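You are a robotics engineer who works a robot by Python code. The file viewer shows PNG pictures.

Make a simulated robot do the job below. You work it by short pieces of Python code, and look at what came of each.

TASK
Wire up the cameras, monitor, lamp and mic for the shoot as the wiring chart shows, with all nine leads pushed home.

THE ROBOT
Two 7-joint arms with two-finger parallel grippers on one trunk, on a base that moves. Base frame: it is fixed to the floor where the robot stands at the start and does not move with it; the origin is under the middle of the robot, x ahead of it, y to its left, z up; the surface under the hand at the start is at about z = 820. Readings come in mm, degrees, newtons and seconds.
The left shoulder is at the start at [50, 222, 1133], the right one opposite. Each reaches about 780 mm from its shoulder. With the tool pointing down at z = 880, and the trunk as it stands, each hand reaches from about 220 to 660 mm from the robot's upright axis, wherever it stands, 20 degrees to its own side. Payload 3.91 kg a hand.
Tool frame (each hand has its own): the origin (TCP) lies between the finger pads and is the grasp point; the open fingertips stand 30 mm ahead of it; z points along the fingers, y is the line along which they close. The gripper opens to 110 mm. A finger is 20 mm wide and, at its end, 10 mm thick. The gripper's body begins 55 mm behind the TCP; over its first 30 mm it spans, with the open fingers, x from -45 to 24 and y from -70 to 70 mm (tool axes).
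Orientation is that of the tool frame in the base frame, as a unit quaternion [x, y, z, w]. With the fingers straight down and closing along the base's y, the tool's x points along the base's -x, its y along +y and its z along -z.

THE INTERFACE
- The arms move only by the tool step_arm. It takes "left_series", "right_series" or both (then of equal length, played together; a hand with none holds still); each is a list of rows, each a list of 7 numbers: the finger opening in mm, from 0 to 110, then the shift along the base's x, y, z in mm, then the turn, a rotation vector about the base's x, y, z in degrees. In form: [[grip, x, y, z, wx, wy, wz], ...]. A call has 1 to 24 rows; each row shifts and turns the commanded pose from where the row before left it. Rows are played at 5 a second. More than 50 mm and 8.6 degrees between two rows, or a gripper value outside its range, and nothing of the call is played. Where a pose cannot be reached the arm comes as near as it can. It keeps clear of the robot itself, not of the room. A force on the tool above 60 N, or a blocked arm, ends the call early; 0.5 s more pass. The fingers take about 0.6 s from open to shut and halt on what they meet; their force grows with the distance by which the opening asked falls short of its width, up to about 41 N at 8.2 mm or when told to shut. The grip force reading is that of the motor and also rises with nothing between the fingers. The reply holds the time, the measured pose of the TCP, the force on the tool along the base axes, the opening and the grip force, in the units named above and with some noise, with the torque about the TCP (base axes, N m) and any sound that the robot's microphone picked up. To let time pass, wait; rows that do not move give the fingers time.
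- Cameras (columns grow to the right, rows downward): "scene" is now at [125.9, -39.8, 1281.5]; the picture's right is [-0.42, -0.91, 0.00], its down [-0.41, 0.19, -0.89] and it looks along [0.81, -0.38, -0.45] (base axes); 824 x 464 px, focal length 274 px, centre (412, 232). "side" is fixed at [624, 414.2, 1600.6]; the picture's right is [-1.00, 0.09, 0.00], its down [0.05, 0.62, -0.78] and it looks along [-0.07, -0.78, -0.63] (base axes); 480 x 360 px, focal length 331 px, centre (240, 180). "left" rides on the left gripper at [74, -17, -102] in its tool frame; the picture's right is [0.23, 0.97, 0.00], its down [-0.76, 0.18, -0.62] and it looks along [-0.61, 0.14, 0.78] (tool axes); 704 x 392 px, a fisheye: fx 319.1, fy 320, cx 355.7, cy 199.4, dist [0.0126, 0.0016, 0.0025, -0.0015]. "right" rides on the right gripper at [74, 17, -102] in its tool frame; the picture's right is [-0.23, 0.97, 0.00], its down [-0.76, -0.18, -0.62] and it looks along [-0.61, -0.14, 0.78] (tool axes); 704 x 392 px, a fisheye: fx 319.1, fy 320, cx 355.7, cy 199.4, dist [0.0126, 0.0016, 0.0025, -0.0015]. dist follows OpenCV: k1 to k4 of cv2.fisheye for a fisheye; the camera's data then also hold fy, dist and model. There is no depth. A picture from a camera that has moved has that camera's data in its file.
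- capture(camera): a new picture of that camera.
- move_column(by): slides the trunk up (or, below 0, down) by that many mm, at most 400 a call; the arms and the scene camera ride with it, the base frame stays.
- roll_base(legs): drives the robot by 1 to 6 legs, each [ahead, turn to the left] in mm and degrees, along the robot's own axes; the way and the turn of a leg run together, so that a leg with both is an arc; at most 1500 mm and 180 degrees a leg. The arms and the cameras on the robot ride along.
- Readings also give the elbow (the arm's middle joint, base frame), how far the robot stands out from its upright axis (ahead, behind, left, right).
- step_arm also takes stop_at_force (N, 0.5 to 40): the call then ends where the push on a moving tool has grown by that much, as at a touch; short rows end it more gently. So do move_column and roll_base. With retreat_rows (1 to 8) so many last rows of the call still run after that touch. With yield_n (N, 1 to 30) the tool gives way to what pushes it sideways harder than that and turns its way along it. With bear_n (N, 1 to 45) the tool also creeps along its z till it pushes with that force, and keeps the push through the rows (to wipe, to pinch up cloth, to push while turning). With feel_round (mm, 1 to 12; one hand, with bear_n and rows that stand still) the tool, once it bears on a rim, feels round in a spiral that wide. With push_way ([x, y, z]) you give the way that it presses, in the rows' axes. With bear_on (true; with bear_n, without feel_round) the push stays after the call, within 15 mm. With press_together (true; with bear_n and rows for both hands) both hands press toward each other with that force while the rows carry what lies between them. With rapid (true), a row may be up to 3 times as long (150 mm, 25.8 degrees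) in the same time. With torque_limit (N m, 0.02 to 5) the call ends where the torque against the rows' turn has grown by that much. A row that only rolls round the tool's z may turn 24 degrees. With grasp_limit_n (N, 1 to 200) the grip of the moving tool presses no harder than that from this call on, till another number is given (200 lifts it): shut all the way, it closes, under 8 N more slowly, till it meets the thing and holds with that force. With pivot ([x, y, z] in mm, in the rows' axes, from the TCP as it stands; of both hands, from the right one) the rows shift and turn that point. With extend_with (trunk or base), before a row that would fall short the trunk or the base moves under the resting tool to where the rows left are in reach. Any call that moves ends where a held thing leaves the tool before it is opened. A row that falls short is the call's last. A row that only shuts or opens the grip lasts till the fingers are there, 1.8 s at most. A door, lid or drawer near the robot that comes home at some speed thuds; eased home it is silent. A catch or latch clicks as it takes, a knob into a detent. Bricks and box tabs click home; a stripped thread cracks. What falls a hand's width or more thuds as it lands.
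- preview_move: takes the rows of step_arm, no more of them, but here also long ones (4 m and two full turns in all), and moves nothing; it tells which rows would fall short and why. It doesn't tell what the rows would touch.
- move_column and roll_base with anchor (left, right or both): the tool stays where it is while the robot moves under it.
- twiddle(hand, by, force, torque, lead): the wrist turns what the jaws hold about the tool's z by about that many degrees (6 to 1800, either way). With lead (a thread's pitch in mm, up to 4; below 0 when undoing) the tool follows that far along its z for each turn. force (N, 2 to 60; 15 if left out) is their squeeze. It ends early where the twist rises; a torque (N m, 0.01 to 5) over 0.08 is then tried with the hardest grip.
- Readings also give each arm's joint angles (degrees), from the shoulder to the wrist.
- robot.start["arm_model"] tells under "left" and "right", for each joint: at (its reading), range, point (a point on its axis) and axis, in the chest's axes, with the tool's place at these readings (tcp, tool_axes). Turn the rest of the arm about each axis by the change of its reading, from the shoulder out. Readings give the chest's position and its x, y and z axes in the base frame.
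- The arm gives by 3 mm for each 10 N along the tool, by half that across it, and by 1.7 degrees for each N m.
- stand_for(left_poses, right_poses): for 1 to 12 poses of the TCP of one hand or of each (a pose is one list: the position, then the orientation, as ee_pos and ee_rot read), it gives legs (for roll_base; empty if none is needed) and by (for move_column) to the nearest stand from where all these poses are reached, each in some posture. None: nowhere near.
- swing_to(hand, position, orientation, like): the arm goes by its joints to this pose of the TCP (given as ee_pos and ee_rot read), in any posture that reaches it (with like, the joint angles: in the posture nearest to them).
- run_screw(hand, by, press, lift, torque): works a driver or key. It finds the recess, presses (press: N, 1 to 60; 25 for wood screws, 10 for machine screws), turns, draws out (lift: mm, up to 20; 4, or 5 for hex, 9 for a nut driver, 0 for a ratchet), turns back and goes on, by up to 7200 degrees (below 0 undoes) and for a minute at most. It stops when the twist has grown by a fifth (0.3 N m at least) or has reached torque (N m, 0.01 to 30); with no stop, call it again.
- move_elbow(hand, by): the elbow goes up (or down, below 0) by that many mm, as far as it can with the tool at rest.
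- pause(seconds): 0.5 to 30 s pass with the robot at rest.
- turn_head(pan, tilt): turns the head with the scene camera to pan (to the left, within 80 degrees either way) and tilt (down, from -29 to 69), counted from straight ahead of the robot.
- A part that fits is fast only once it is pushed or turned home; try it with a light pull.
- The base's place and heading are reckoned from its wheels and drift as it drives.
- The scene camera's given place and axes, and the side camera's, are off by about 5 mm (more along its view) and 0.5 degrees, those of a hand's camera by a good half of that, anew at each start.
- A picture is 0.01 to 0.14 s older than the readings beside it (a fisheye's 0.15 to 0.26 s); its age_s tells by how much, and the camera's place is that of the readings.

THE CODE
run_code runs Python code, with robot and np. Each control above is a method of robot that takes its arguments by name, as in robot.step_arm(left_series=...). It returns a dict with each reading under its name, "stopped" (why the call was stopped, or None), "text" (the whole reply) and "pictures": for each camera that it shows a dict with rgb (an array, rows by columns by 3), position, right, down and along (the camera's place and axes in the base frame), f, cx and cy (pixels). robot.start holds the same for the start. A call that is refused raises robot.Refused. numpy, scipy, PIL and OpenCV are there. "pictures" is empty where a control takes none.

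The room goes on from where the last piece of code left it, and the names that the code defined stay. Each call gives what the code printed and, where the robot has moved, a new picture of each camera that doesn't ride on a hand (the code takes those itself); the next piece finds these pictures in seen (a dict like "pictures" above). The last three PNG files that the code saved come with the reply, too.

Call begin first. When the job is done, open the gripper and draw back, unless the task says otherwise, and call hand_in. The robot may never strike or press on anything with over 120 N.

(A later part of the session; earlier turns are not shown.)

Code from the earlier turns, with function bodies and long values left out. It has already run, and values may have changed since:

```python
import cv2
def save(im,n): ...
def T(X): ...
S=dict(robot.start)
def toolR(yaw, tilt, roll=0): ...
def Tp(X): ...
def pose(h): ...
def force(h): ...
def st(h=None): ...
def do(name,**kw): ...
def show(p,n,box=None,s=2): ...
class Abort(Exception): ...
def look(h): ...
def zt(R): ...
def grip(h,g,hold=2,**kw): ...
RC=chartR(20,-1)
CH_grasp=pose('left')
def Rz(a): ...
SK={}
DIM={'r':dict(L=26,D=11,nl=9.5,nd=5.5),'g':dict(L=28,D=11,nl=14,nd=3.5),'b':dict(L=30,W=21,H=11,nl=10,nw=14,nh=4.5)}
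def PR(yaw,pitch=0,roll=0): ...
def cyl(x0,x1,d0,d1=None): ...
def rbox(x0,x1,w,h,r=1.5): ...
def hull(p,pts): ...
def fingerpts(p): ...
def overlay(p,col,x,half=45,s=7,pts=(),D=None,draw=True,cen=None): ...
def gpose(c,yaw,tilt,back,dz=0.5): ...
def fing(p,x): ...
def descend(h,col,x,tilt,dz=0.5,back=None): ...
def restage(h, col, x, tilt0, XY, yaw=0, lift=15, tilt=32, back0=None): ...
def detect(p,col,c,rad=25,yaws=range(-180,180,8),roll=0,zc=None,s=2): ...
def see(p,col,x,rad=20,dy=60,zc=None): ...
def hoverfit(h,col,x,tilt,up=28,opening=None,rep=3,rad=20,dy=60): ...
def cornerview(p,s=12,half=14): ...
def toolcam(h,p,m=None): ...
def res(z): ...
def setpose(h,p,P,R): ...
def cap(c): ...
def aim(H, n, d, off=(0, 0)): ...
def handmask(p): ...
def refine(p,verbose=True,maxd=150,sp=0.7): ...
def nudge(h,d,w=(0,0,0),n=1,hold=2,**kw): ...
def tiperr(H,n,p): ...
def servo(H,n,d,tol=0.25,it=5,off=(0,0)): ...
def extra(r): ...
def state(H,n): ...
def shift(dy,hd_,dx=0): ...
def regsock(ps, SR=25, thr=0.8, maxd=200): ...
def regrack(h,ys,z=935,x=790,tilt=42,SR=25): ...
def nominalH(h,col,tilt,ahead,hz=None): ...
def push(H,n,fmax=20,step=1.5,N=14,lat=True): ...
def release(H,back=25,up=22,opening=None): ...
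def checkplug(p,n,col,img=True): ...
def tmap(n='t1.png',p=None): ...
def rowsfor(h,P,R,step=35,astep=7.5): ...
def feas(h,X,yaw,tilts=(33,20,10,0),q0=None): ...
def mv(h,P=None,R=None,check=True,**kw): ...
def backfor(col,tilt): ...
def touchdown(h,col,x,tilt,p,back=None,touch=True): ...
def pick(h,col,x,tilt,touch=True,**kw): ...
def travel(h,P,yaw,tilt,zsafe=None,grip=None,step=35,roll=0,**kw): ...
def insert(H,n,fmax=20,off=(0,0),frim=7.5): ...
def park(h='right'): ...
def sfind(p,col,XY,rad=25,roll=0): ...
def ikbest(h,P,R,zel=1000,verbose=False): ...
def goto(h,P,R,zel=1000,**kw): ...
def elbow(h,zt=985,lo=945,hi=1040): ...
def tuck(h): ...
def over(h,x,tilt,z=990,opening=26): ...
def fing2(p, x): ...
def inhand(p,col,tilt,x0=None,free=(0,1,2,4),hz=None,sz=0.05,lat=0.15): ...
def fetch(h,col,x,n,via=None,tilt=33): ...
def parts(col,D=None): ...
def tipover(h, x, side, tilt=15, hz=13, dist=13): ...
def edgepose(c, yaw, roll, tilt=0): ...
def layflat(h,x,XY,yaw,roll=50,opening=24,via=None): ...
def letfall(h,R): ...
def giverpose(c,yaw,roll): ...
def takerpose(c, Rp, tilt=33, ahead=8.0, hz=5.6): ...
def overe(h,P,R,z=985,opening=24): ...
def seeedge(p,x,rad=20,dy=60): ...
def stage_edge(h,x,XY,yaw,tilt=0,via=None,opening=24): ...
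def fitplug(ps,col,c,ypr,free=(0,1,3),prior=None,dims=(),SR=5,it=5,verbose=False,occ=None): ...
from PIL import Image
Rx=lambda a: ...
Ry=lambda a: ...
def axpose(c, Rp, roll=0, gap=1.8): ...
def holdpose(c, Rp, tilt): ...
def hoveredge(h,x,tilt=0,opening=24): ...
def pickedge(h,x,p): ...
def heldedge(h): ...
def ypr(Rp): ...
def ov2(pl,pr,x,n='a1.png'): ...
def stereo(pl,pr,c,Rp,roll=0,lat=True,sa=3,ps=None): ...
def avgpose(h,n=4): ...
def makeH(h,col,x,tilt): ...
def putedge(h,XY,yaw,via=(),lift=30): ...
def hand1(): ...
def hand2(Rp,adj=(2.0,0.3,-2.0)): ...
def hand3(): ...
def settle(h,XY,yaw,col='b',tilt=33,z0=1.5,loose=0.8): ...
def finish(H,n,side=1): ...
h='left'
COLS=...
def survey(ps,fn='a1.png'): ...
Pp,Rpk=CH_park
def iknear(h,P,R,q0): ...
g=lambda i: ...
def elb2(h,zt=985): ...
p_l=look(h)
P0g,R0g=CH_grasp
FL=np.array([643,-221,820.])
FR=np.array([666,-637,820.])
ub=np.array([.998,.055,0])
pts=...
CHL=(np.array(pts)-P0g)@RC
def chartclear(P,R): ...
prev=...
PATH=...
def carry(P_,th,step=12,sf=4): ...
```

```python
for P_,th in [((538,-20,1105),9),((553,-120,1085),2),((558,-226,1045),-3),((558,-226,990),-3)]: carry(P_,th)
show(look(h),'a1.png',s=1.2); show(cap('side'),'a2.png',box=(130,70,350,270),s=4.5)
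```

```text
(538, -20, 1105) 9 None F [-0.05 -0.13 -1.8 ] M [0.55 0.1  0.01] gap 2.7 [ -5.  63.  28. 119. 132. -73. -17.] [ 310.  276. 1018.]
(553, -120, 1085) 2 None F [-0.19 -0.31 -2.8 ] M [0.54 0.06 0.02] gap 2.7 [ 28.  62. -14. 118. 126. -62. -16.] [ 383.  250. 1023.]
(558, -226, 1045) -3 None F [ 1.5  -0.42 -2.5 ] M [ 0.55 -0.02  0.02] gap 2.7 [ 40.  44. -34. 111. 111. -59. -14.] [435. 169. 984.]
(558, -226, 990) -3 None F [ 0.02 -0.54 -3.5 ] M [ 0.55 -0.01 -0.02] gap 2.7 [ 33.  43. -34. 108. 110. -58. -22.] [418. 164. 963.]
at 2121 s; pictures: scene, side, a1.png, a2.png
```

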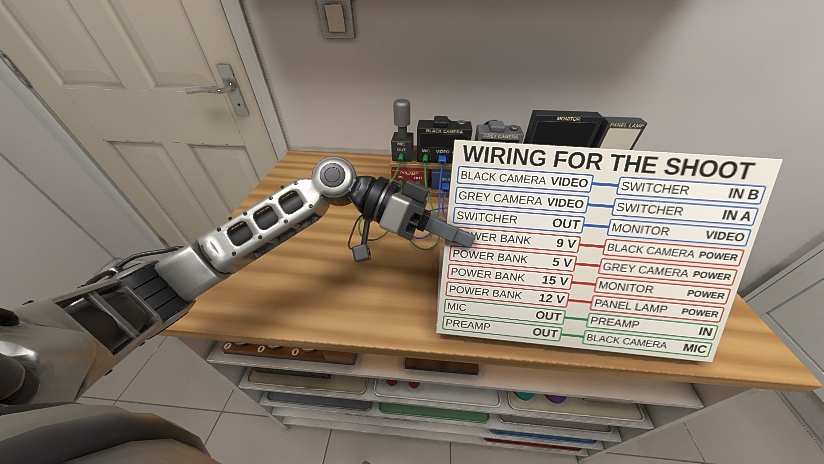

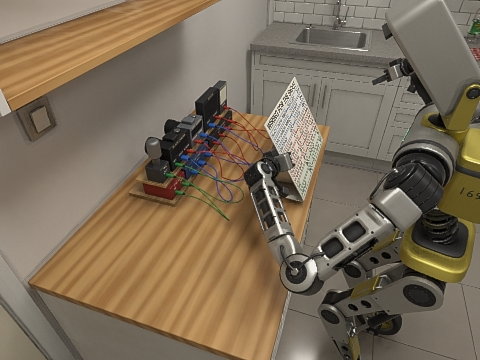

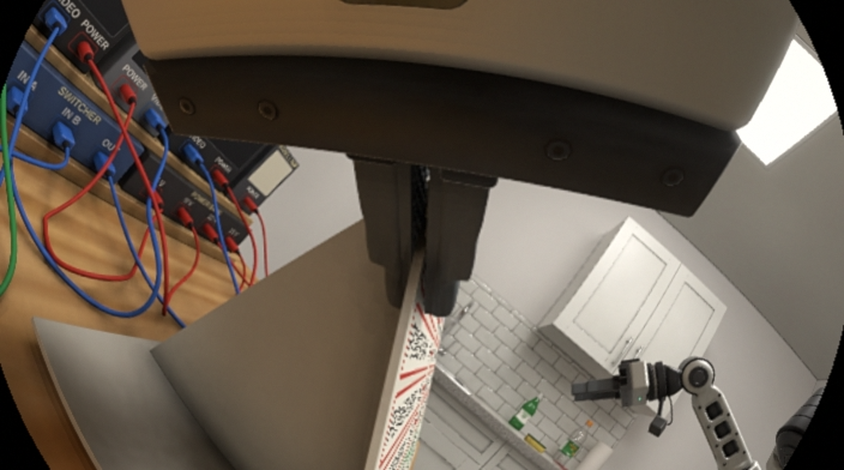

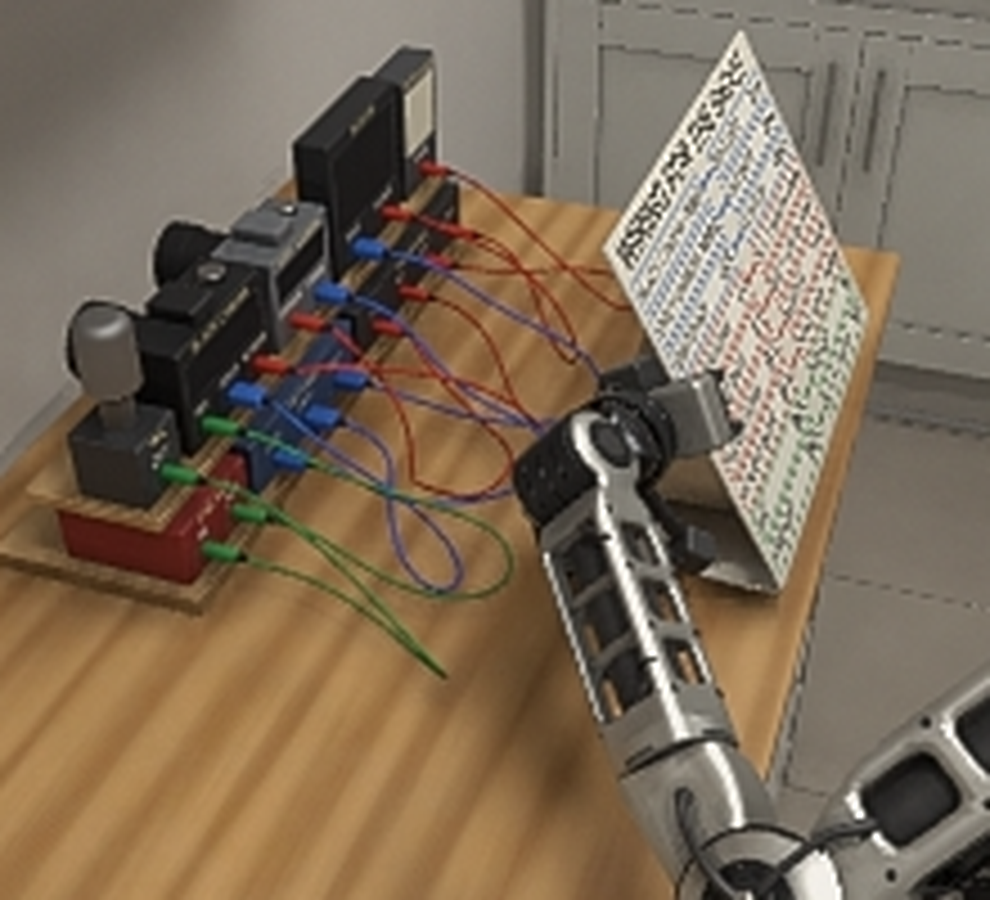

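```python
for dz in (-8,-4,-3,-2,-1.5,-1,-1,-1):
    nudge(h,[0,0,dz],n=2,hold=4); F=force(h); M=T(S[h+'_moment']); print(pose(h)[0].round(1),F,M)
    if F[2]>-0.9: break
def slide(dx,n=1):
    for k in range(n):
        r=nudge(h,[dx,0,0],n=5,hold=3,stop_at_force=5); print(pose(h)[0].round(1),r['stopped'],force(h),T(S[h+'_moment']),'heard' in r['text'] and r['text'][r['text'].find('heard'):][:40])
        if r['stopped']: raise Abort('slide')
slide(20,3)
show(look(h),'a1.png',s=1.2); show(cap('side'),'a2.png',box=(130,70,350,270),s=4.5)
```

```text
[ 558.1 -226.1  980.6] [-0.04  0.09 -3.3 ] [ 0.56  0.02 -0.02]
[ 558.5 -227.2  976.9] [-0.33  0.73 -2.7 ] [ 0.49  0.02 -0.01]
[ 557.8 -225.1  974.6] [-0.93  0.35 -1.9 ] [ 0.39 -0.09 -0.02]
[ 558.4 -226.5  971.2] [-0.75  0.21 -0.3 ] [-0.05 -0.15  0.03]
[ 577.7 -226.3  971.3] None [-0.27  1.09  0.1 ] [-0.42 -0.04 -0.23] False
[ 597.9 -225.9  972.6] None [-1.81  0.61 -0.1 ] [-0.48  0.   -0.55] False
[ 617.8 -224.9  972.4] None [-1.47  0.11 -0.5 ] [-0.45 -0.02 -0.54] False
at 2133 s; pictures: scene, side, a1.png, a2.png
```

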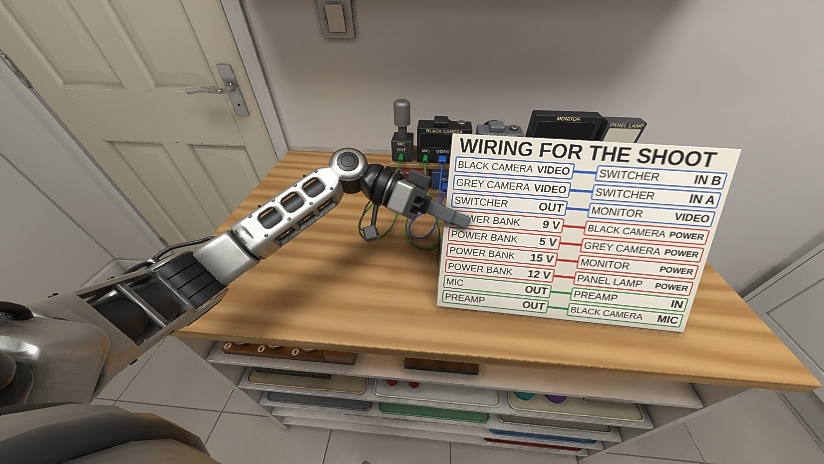

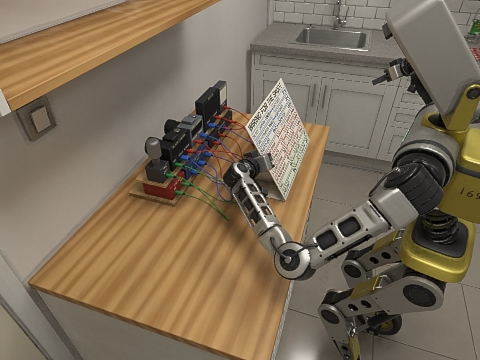

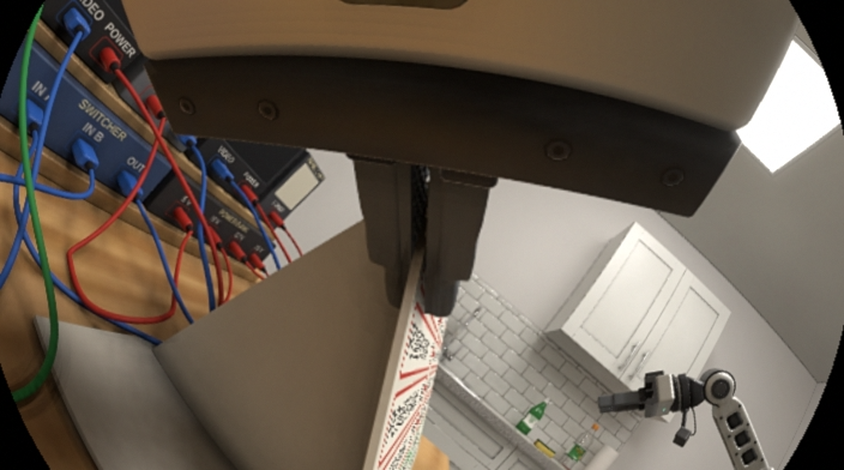

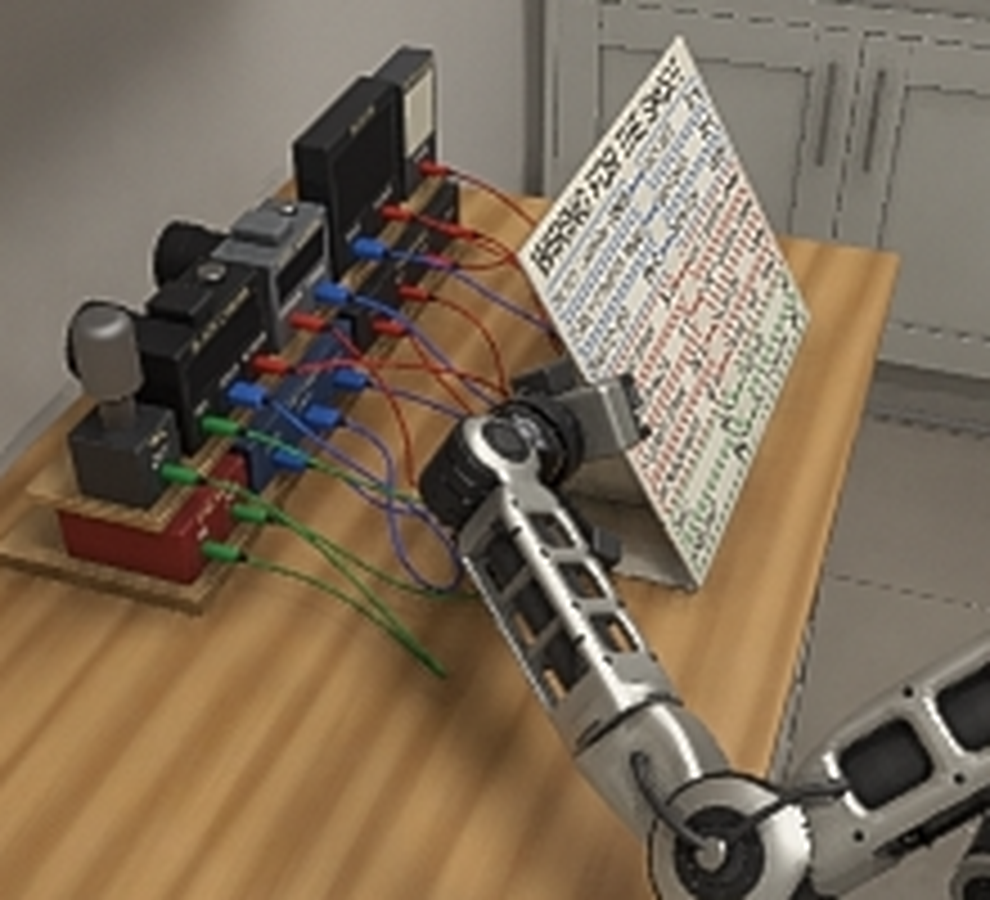

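```python
nudge(h,[0,0,0],w=[-0.8,0,1.5],n=2,hold=3); print(force(h),T(S[h+'_moment']))
slide(20,3); st(h)
show(look(h),'a1.png',s=1.2); show(cap('side'),'a2.png',box=(130,70,350,270),s=4.5)
```

```text
[-1.4 -0.3 -1.4] [-0.11  0.03 -0.38]
[ 637.9 -226.4  971.6] None [-0.92  0.58 -2.5 ] [-0.05  0.03 -0.36] False
[ 659.2 -225.1  971.9] None [-0.38 -0.61 -1.6 ] [ 0.06 -0.07 -0.2 ] False
[ 679.7 -224.3  970.9] None [-1.03 -1.12 -1.5 ] [ 0.01  0.   -0.27] False
left P [ 679.67 -224.28  970.9 ] ytr [-89.03  70.74 -30.29] F [-1.03 -1.12 -1.5 ] gap 2.7 gf 41.0 q [46, 31, -34, 74, 112, -70, -38] elb [464. 101. 975.]
at 2140 s; pictures: scene, side, a1.png, a2.png
```

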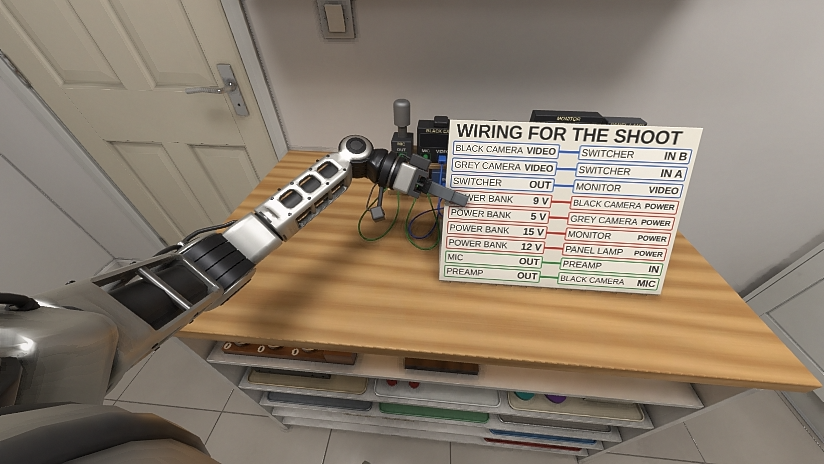

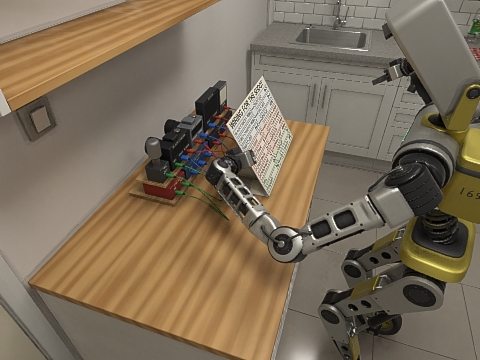

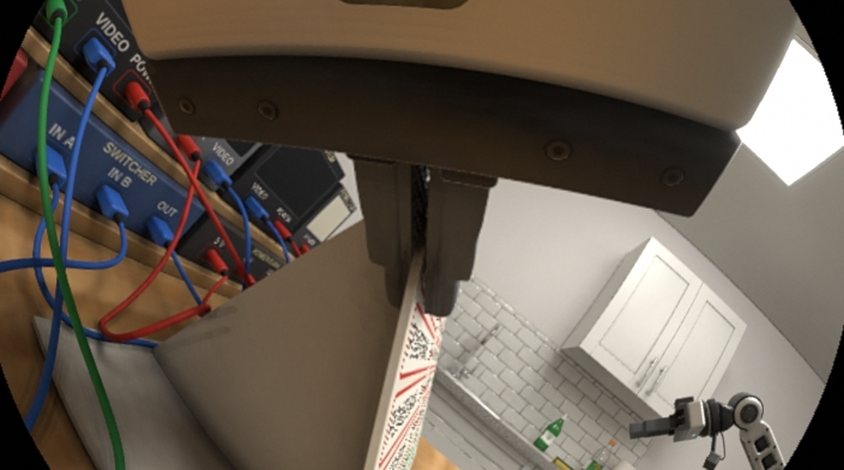

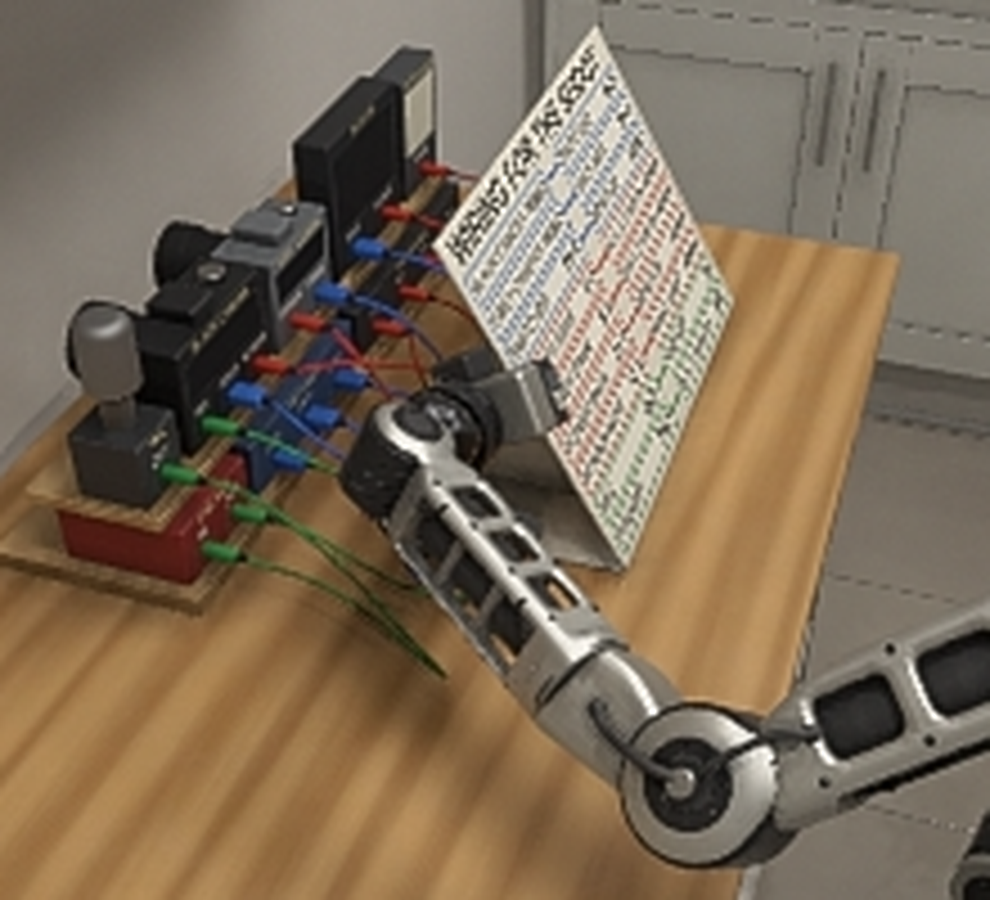

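```python
slide(12,3); st(h)
show(look(h),'a1.png',s=1.2)
s0=robot.start['pictures']['side']['rgb']; s1=cap('side')['rgb']
cr=lambda i:np.array(Image.fromarray(np.ascontiguousarray(i)).crop((180,60,320,220)).resize((700,800),Image.LANCZOS))
save(np.hstack([cr(s0),cr(s1)]),'a2.png')
```

```text
[ 690.9 -224.6  971.1] None [-1.22 -0.22 -1.7 ] [-0.05  0.02 -0.27] False
[ 702.  -224.8  972. ] None [-0.16 -0.62 -1.9 ] [ 0.01  0.04 -0.3 ] False
[ 715.  -224.3  972. ] None [-0.6  -0.38 -1.1 ] [-0.02 -0.01 -0.28] False
left P [ 714.99 -224.34  972.  ] ytr [-89.03  70.74 -30.29] F [-0.6  -0.38 -1.1 ] gap 2.7 gf 41.1 q [52, 26, -34, 60, 112, -75, -43] elb [482.  77. 992.]
at 2146 s; pictures: scene, side, a1.png, a2.png
```

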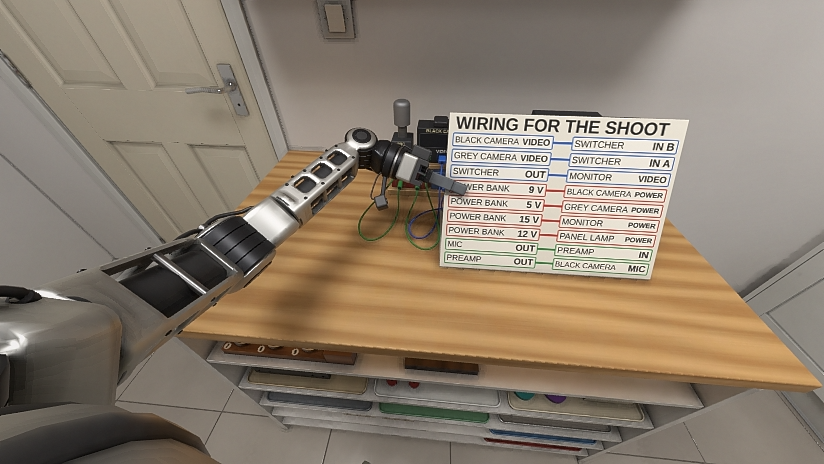

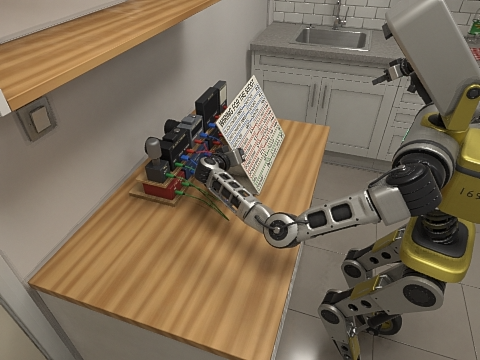

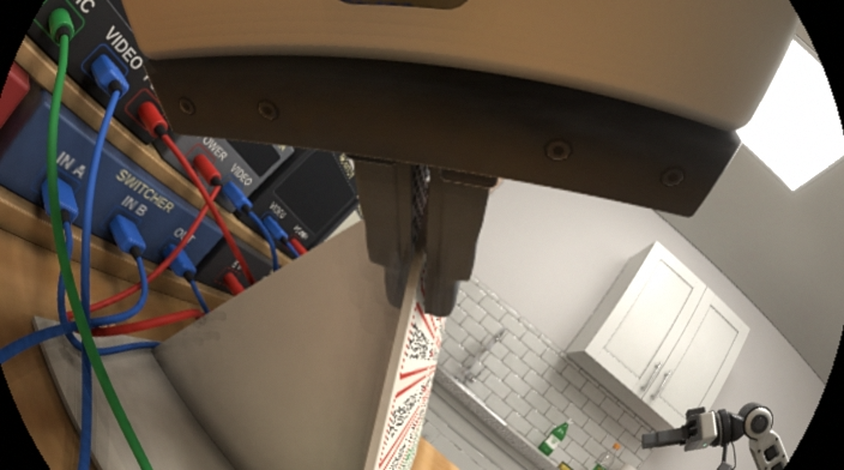

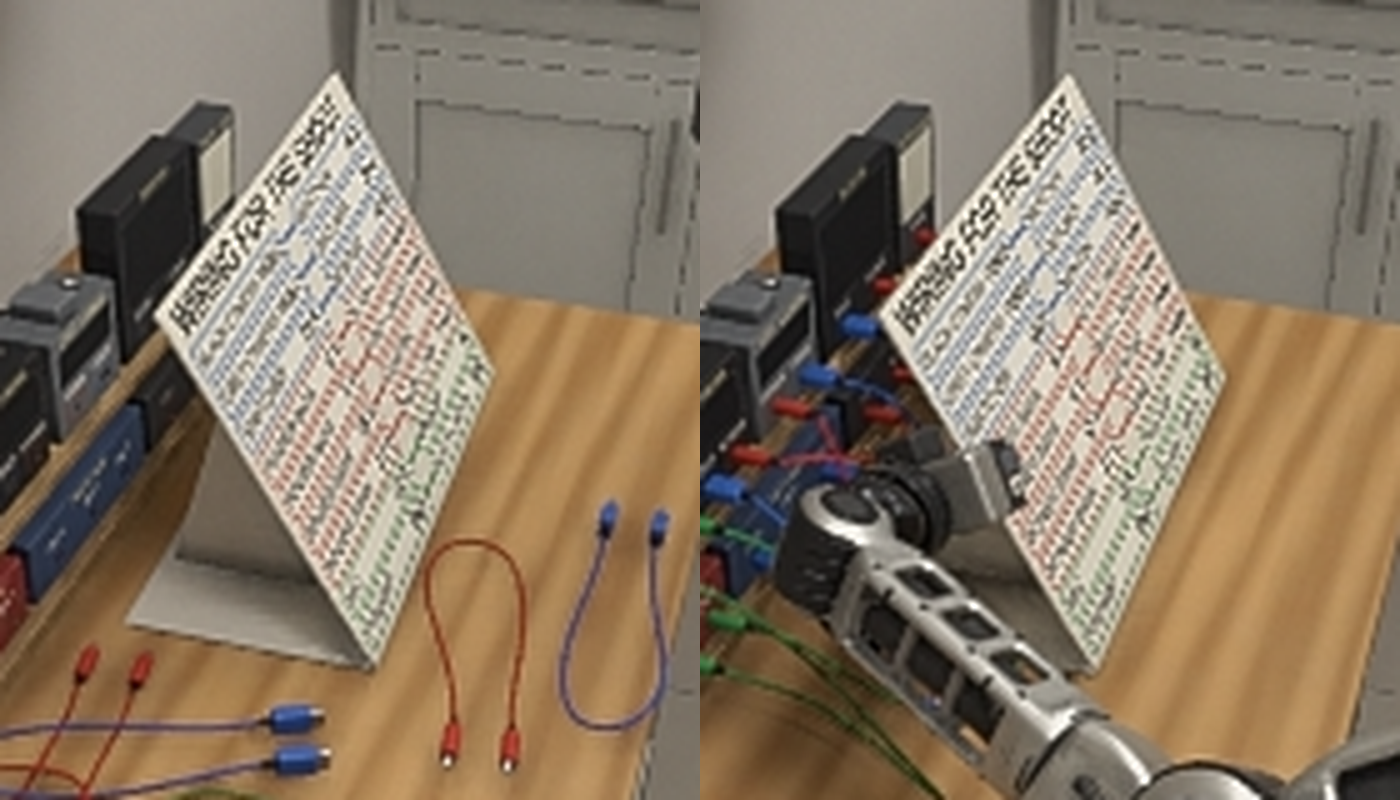

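```python
for k in range(4):
    nudge(h,[0,0,-0.7],hold=4); F=force(h); print(F,T(S[h+'_moment']))
    if F[2]>-0.4: break
grip(h,6,hold=2); grip(h,14,hold=1); grip(h,34,hold=2); print(force(h))
P,R=pose(h); r=mv(h,P-90*R[:,2],R,step=10,fix=False,stop_at_force=3,hold=1); print(r['stopped']); st(h)
show(look(h),'a1.png',s=1.5)
```

```text
[-1.14 -0.4  -1.6 ] [-0.02 -0.01 -0.28]
[-0.93 -0.86 -0.9 ] [-0.08 -0.05 -0.22]
[-1.25  0.1  -1.6 ] [-0.08 -0.04 -0.28]
[-1.7   0.12  1.6 ] [-0.05 -0.06 -0.28]
[-0.78 -0.46  0.  ]
None
left P [ 728.74 -139.61  992.5 ] ytr [-88.94  70.82 -30.12] F [0.2  0.53 0.4 ] gap 34.3 gf 0.1 q [54, 34, -31, 58, 118, -84, -46] elb [ 483.  115. 1006.]
at 2158 s; pictures: scene, side, a1.png
```

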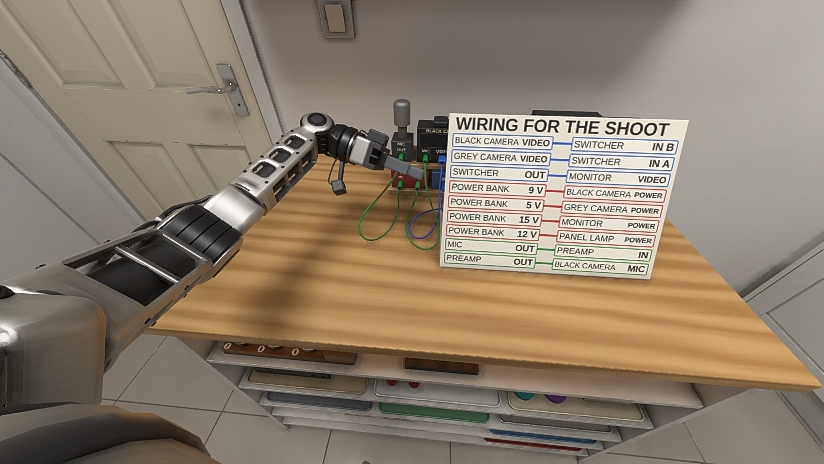

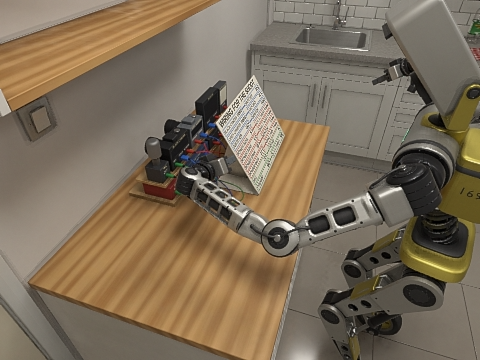

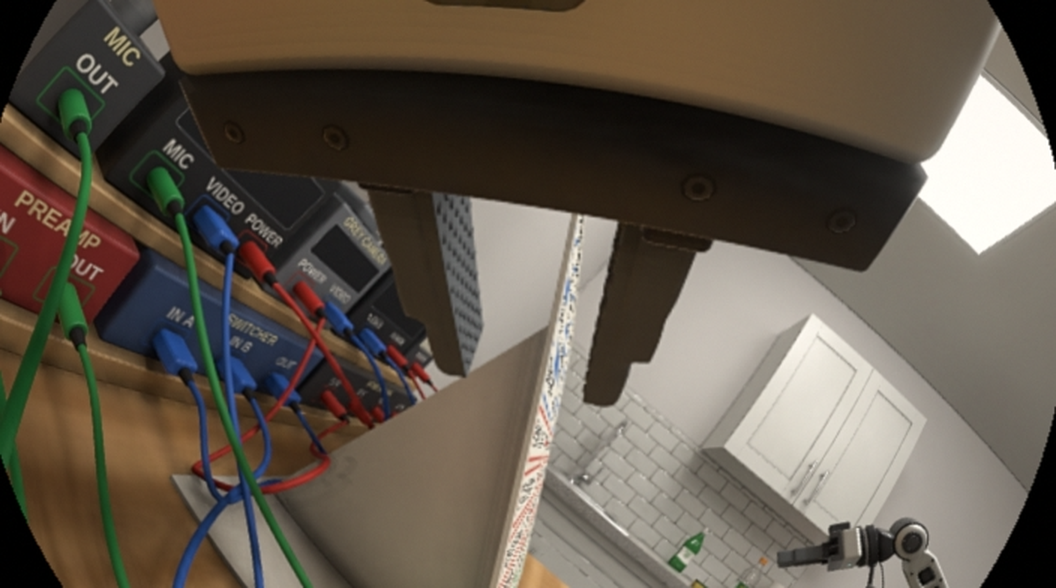

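```python
mv(h,[745,-90,1040],toolR(-80,55,-10),fix=False,step=15); elb2(h,1010)
mv(h,[795,-105,1020],toolR(-68,42),grip=110,fix=False,step=12); st(h)
p1=look(h); show(p1,'a2.png',s=2)
survey([p1])
```

```text
left P [ 795.64 -105.26 1020.7 ] ytr [-68.12  42.1    0.  ] F [ 0.09 -0.94 -0.3 ] gap 110.1 gf 0.1 q [62, 30, -23, 65, 69, -88, -40] elb [ 501.   93. 1036.]
{'mic': (np.float64(1.1), 0.17), 'bMIC': (np.float64(0.9), 0.32), 'bVID': (np.float64(1.0), 0.25), 'bPOW': (np.float64(0.5), 0.33), 'gPOW': None, 'gVID': None, 'mVID': None, 'mPOW': None, 'lamp': None, 'preIN': None, 'preOUT': None, 'INA': (np.float64(1.4), 0.21), 'INB': (np.float64(0.5), 0.35), 'OUT': None, 'p5': None, 'p9': None, 'p12': None, 'p15': None}
at 2162 s; pictures: scene, side, a2.png, a1.png
```

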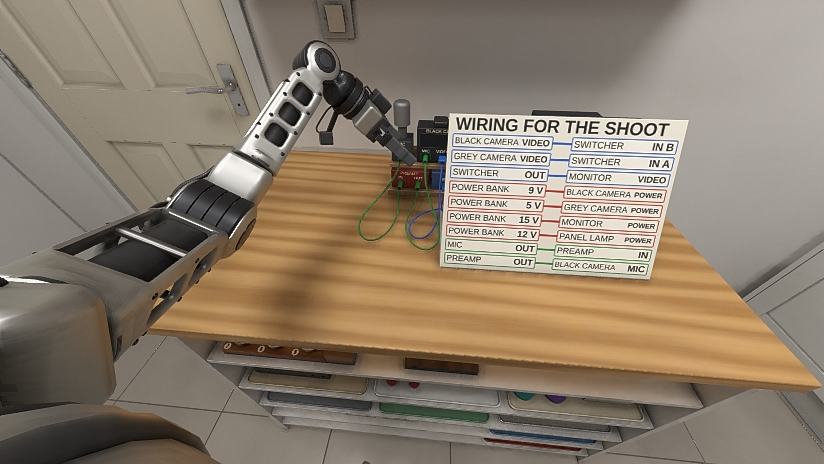

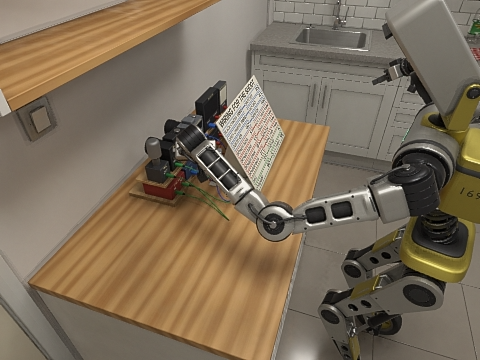

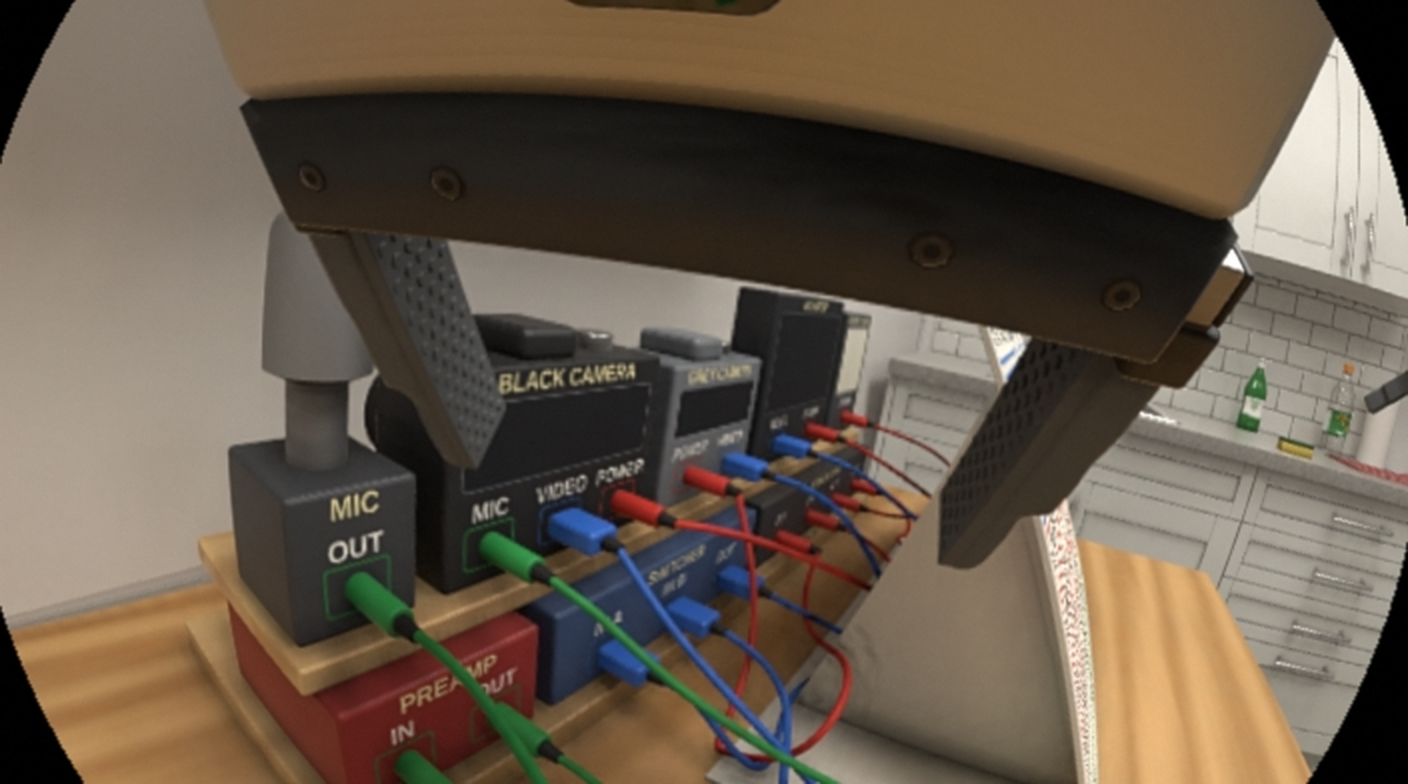

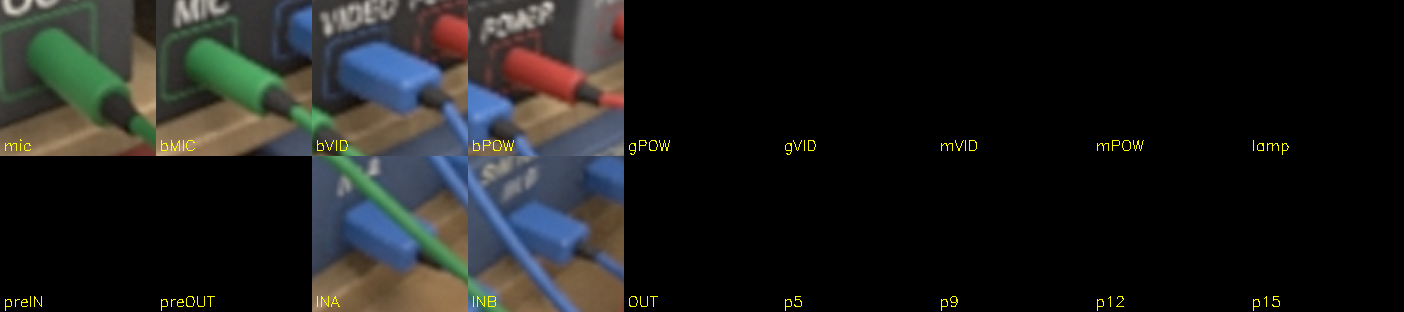

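```python
q,m=refine(p1,verbose=True,maxd=330); tiles=[]
for n in ['gPOW','gVID','mVID','mPOW','lamp','OUT','p5','p9','p12','p15']:
    col=COLS[n]; L=DIM[col]['L']; c=SK[n]+[-L/2,0,0]
    x,e,k,_=fitplug([q],col,c,[0,0,0],free=(0,),SR=2.5); print(n,round(SK[n][0]-x[0]-L/2,1),round(e,2),k,end=' | ')
    im=overlay(q,col,np.r_[c,0,0,0],s=7,half=19).copy(); cv2.putText(im,n,(3,258),0,0.7,(255,255,0),1); tiles.append(im)
save(np.vstack([np.hstack(tiles[:5]),np.hstack(tiles[5:])]),'a1.png')
mv(h,[720,-20,1080],toolR(-50,45),fix=False,step=20); mv(h,[590,80,1110],toolR(-25,48),fix=False,step=20); st()
```

```text
refine [('bMIC', 0.95, [-1.7, -1.2]), ('bVID', 0.85, [-1.8, -1.1])] dP [0.77 0.47 0.3 ]
gPOW 0.3 0.3 48 | gVID 0.6 0.28 40 | mVID -0.0 0.27 34 | mPOW -1.3 0.31 34 | lamp 0.4 0.26 20 | OUT 0.4 0.15 43 | p5 -0.1 0.8 27 | p9 0.6 0.29 25 | p12 -2.3 0.43 21 | p15 -1.0 0.34 18 | left P [ 589.75   79.4  1109.  ] ytr [-25.21  48.2   -0.07] F [0.11 0.49 0.  ] gap 110.1 gf 0.0 q [10, 57, 36, 132, 74, -99, 14] elb [ 343.  253. 1000.]
right P [ 291.42 -768.92 1079.5 ] ytr [-34.8   50.1    0.05] F [-0.69 -0.42  0.5 ] gap 30.6 gf 0.0 q [-66, 54, 91, 130, 73, -69, 24] elb [ -84. -623. 1081.]
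base [ 125.32 -189.05] -14.6 out [417.0, 293.0, 549.0, 566.0] chest [ 129.22 -186.76 1144.5 ] travel [-386.0, 96.0] t 2166.2
at 2166 s; pictures: scene, side, a1.png
```

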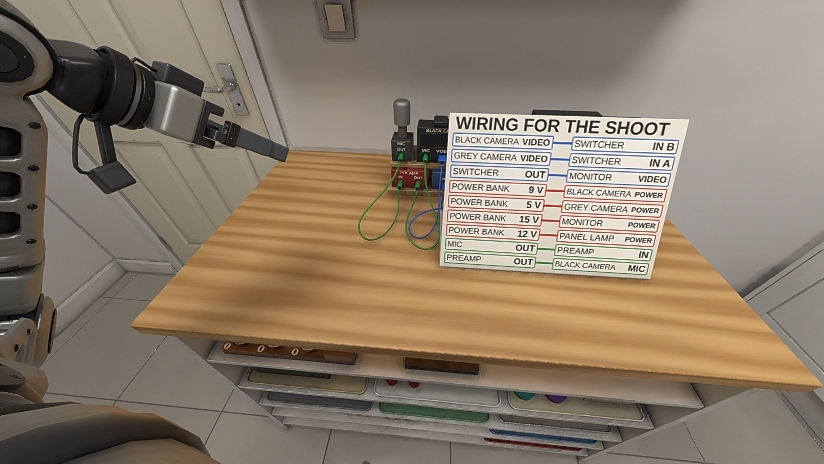

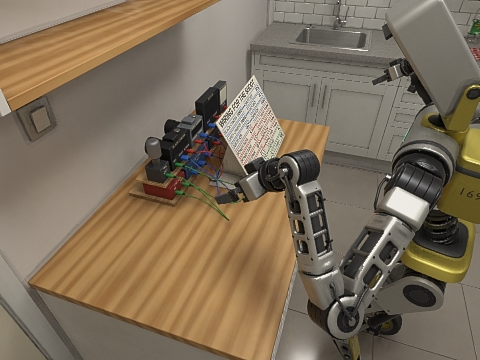

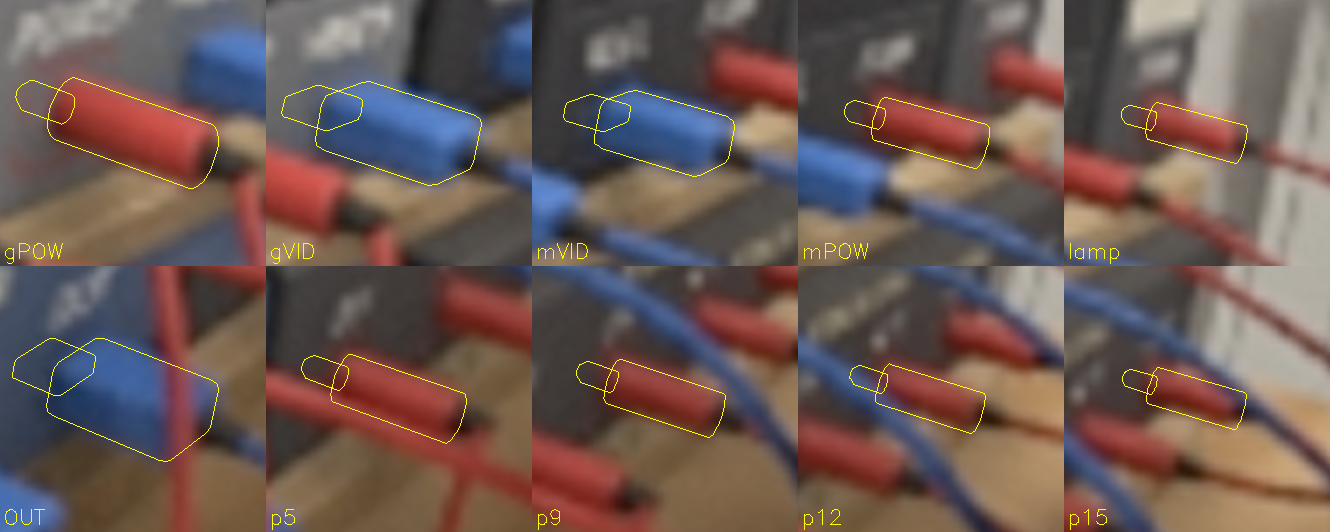

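```python
grip('right',100,hold=1); mv('left',[500,200,1120],toolR(-15,48),fix=False,step=25)
sa=cap('side')['rgb']; ca=cap('scene')['rgb']; r=do('pause',seconds=10); pb=cap('side'); sb=pb['rgb']; cb=cap('scene')['rgb']; st()
print('sound' , 'heard' in r['text'])
gg=lambda i:cv2.cvtColor(np.ascontiguousarray(i),cv2.COLOR_RGB2GRAY).astype(np.float32)
print('shift of chart region in 10 s (px)',cv2.phaseCorrelate(gg(sa)[70:200,215:290],gg(sb)[70:200,215:290])[0])
cr=lambda i:np.array(Image.fromarray(np.ascontiguousarray(i)).crop((125,60,300,230)).resize((700,680),Image.LANCZOS))
save(np.hstack([cr(s0),cr(sb)]),'a2.png')
```

```text
left P [ 499.46  200.47 1121.6 ] ytr [-15.3   48.13  -0.32] F [ 0.13 -0.05  0.6 ] gap 110.1 gf 0.1 q [-21, 52, 84, 131, 88, -106, 4] elb [241. 273. 990.]
right P [ 291.46 -769.01 1079.6 ] ytr [-34.74  50.26   0.09] F [-0.26  0.1  -0.2 ] gap 99.6 gf 0.1 q [-66, 54, 91, 130, 73, -69, 24] elb [ -83. -621. 1078.]
base [ 125.32 -189.05] -14.6 out [352.0, 293.0, 539.0, 589.0] chest [ 129.09 -186.71 1144.7 ] travel [-386.0, 96.0] t 2179.0
sound False
shift of chart region in 10 s (px) (0.5045044838385593, 0.46097124859012695)
at 2179 s; pictures: scene, side, a2.png
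```

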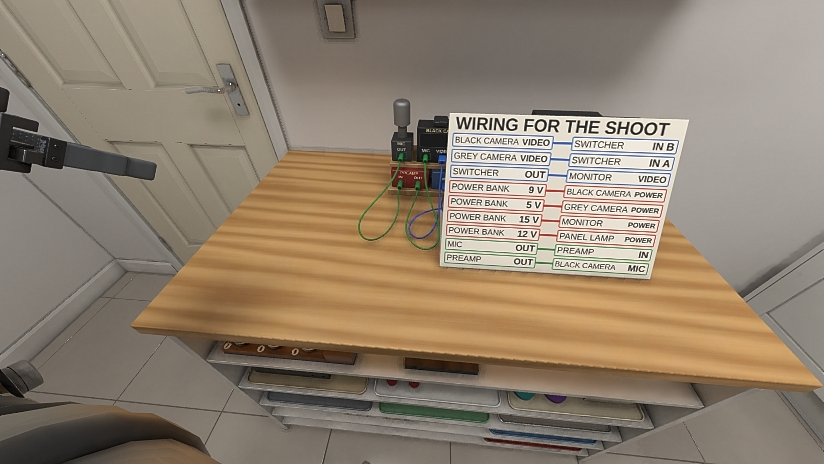

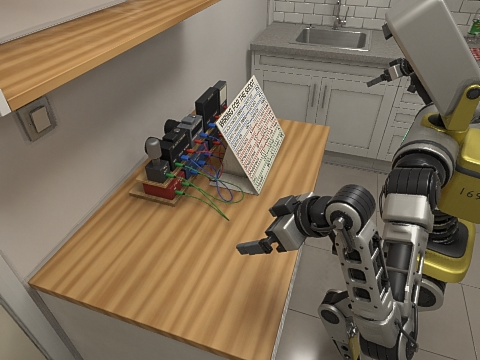

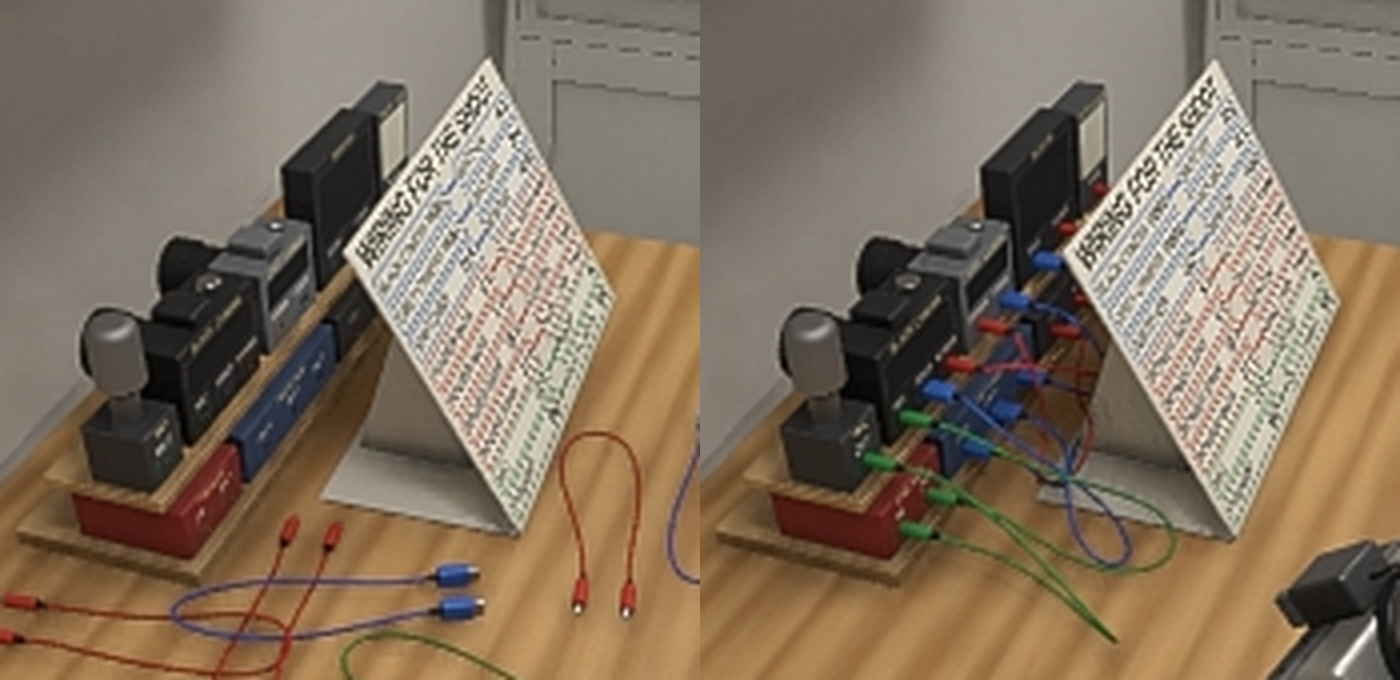

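```python
A=gg(sa)[70:200,215:290]; print('same picture',cv2.phaseCorrelate(A,A.copy())[0])
print('scene, 10 s apart',cv2.phaseCorrelate(gg(ca)[100:292,440:696],gg(cb)[100:292,440:696])[0])
print('side, 10 s apart',cv2.phaseCorrelate(gg(sa)[70:198,215:295],gg(sb)[70:198,215:295])[0])
```

```text
same picture (0.5, 0.5)
scene, 10 s apart (-0.013406692670230314, 0.033109797101801064)
side, 10 s apart (-0.0015876886659995648, -0.012442798948853806)
at 2179 s; pictures: none, as the robot has not moved
```

Request:
hand_in()

```text
Handed in.
```

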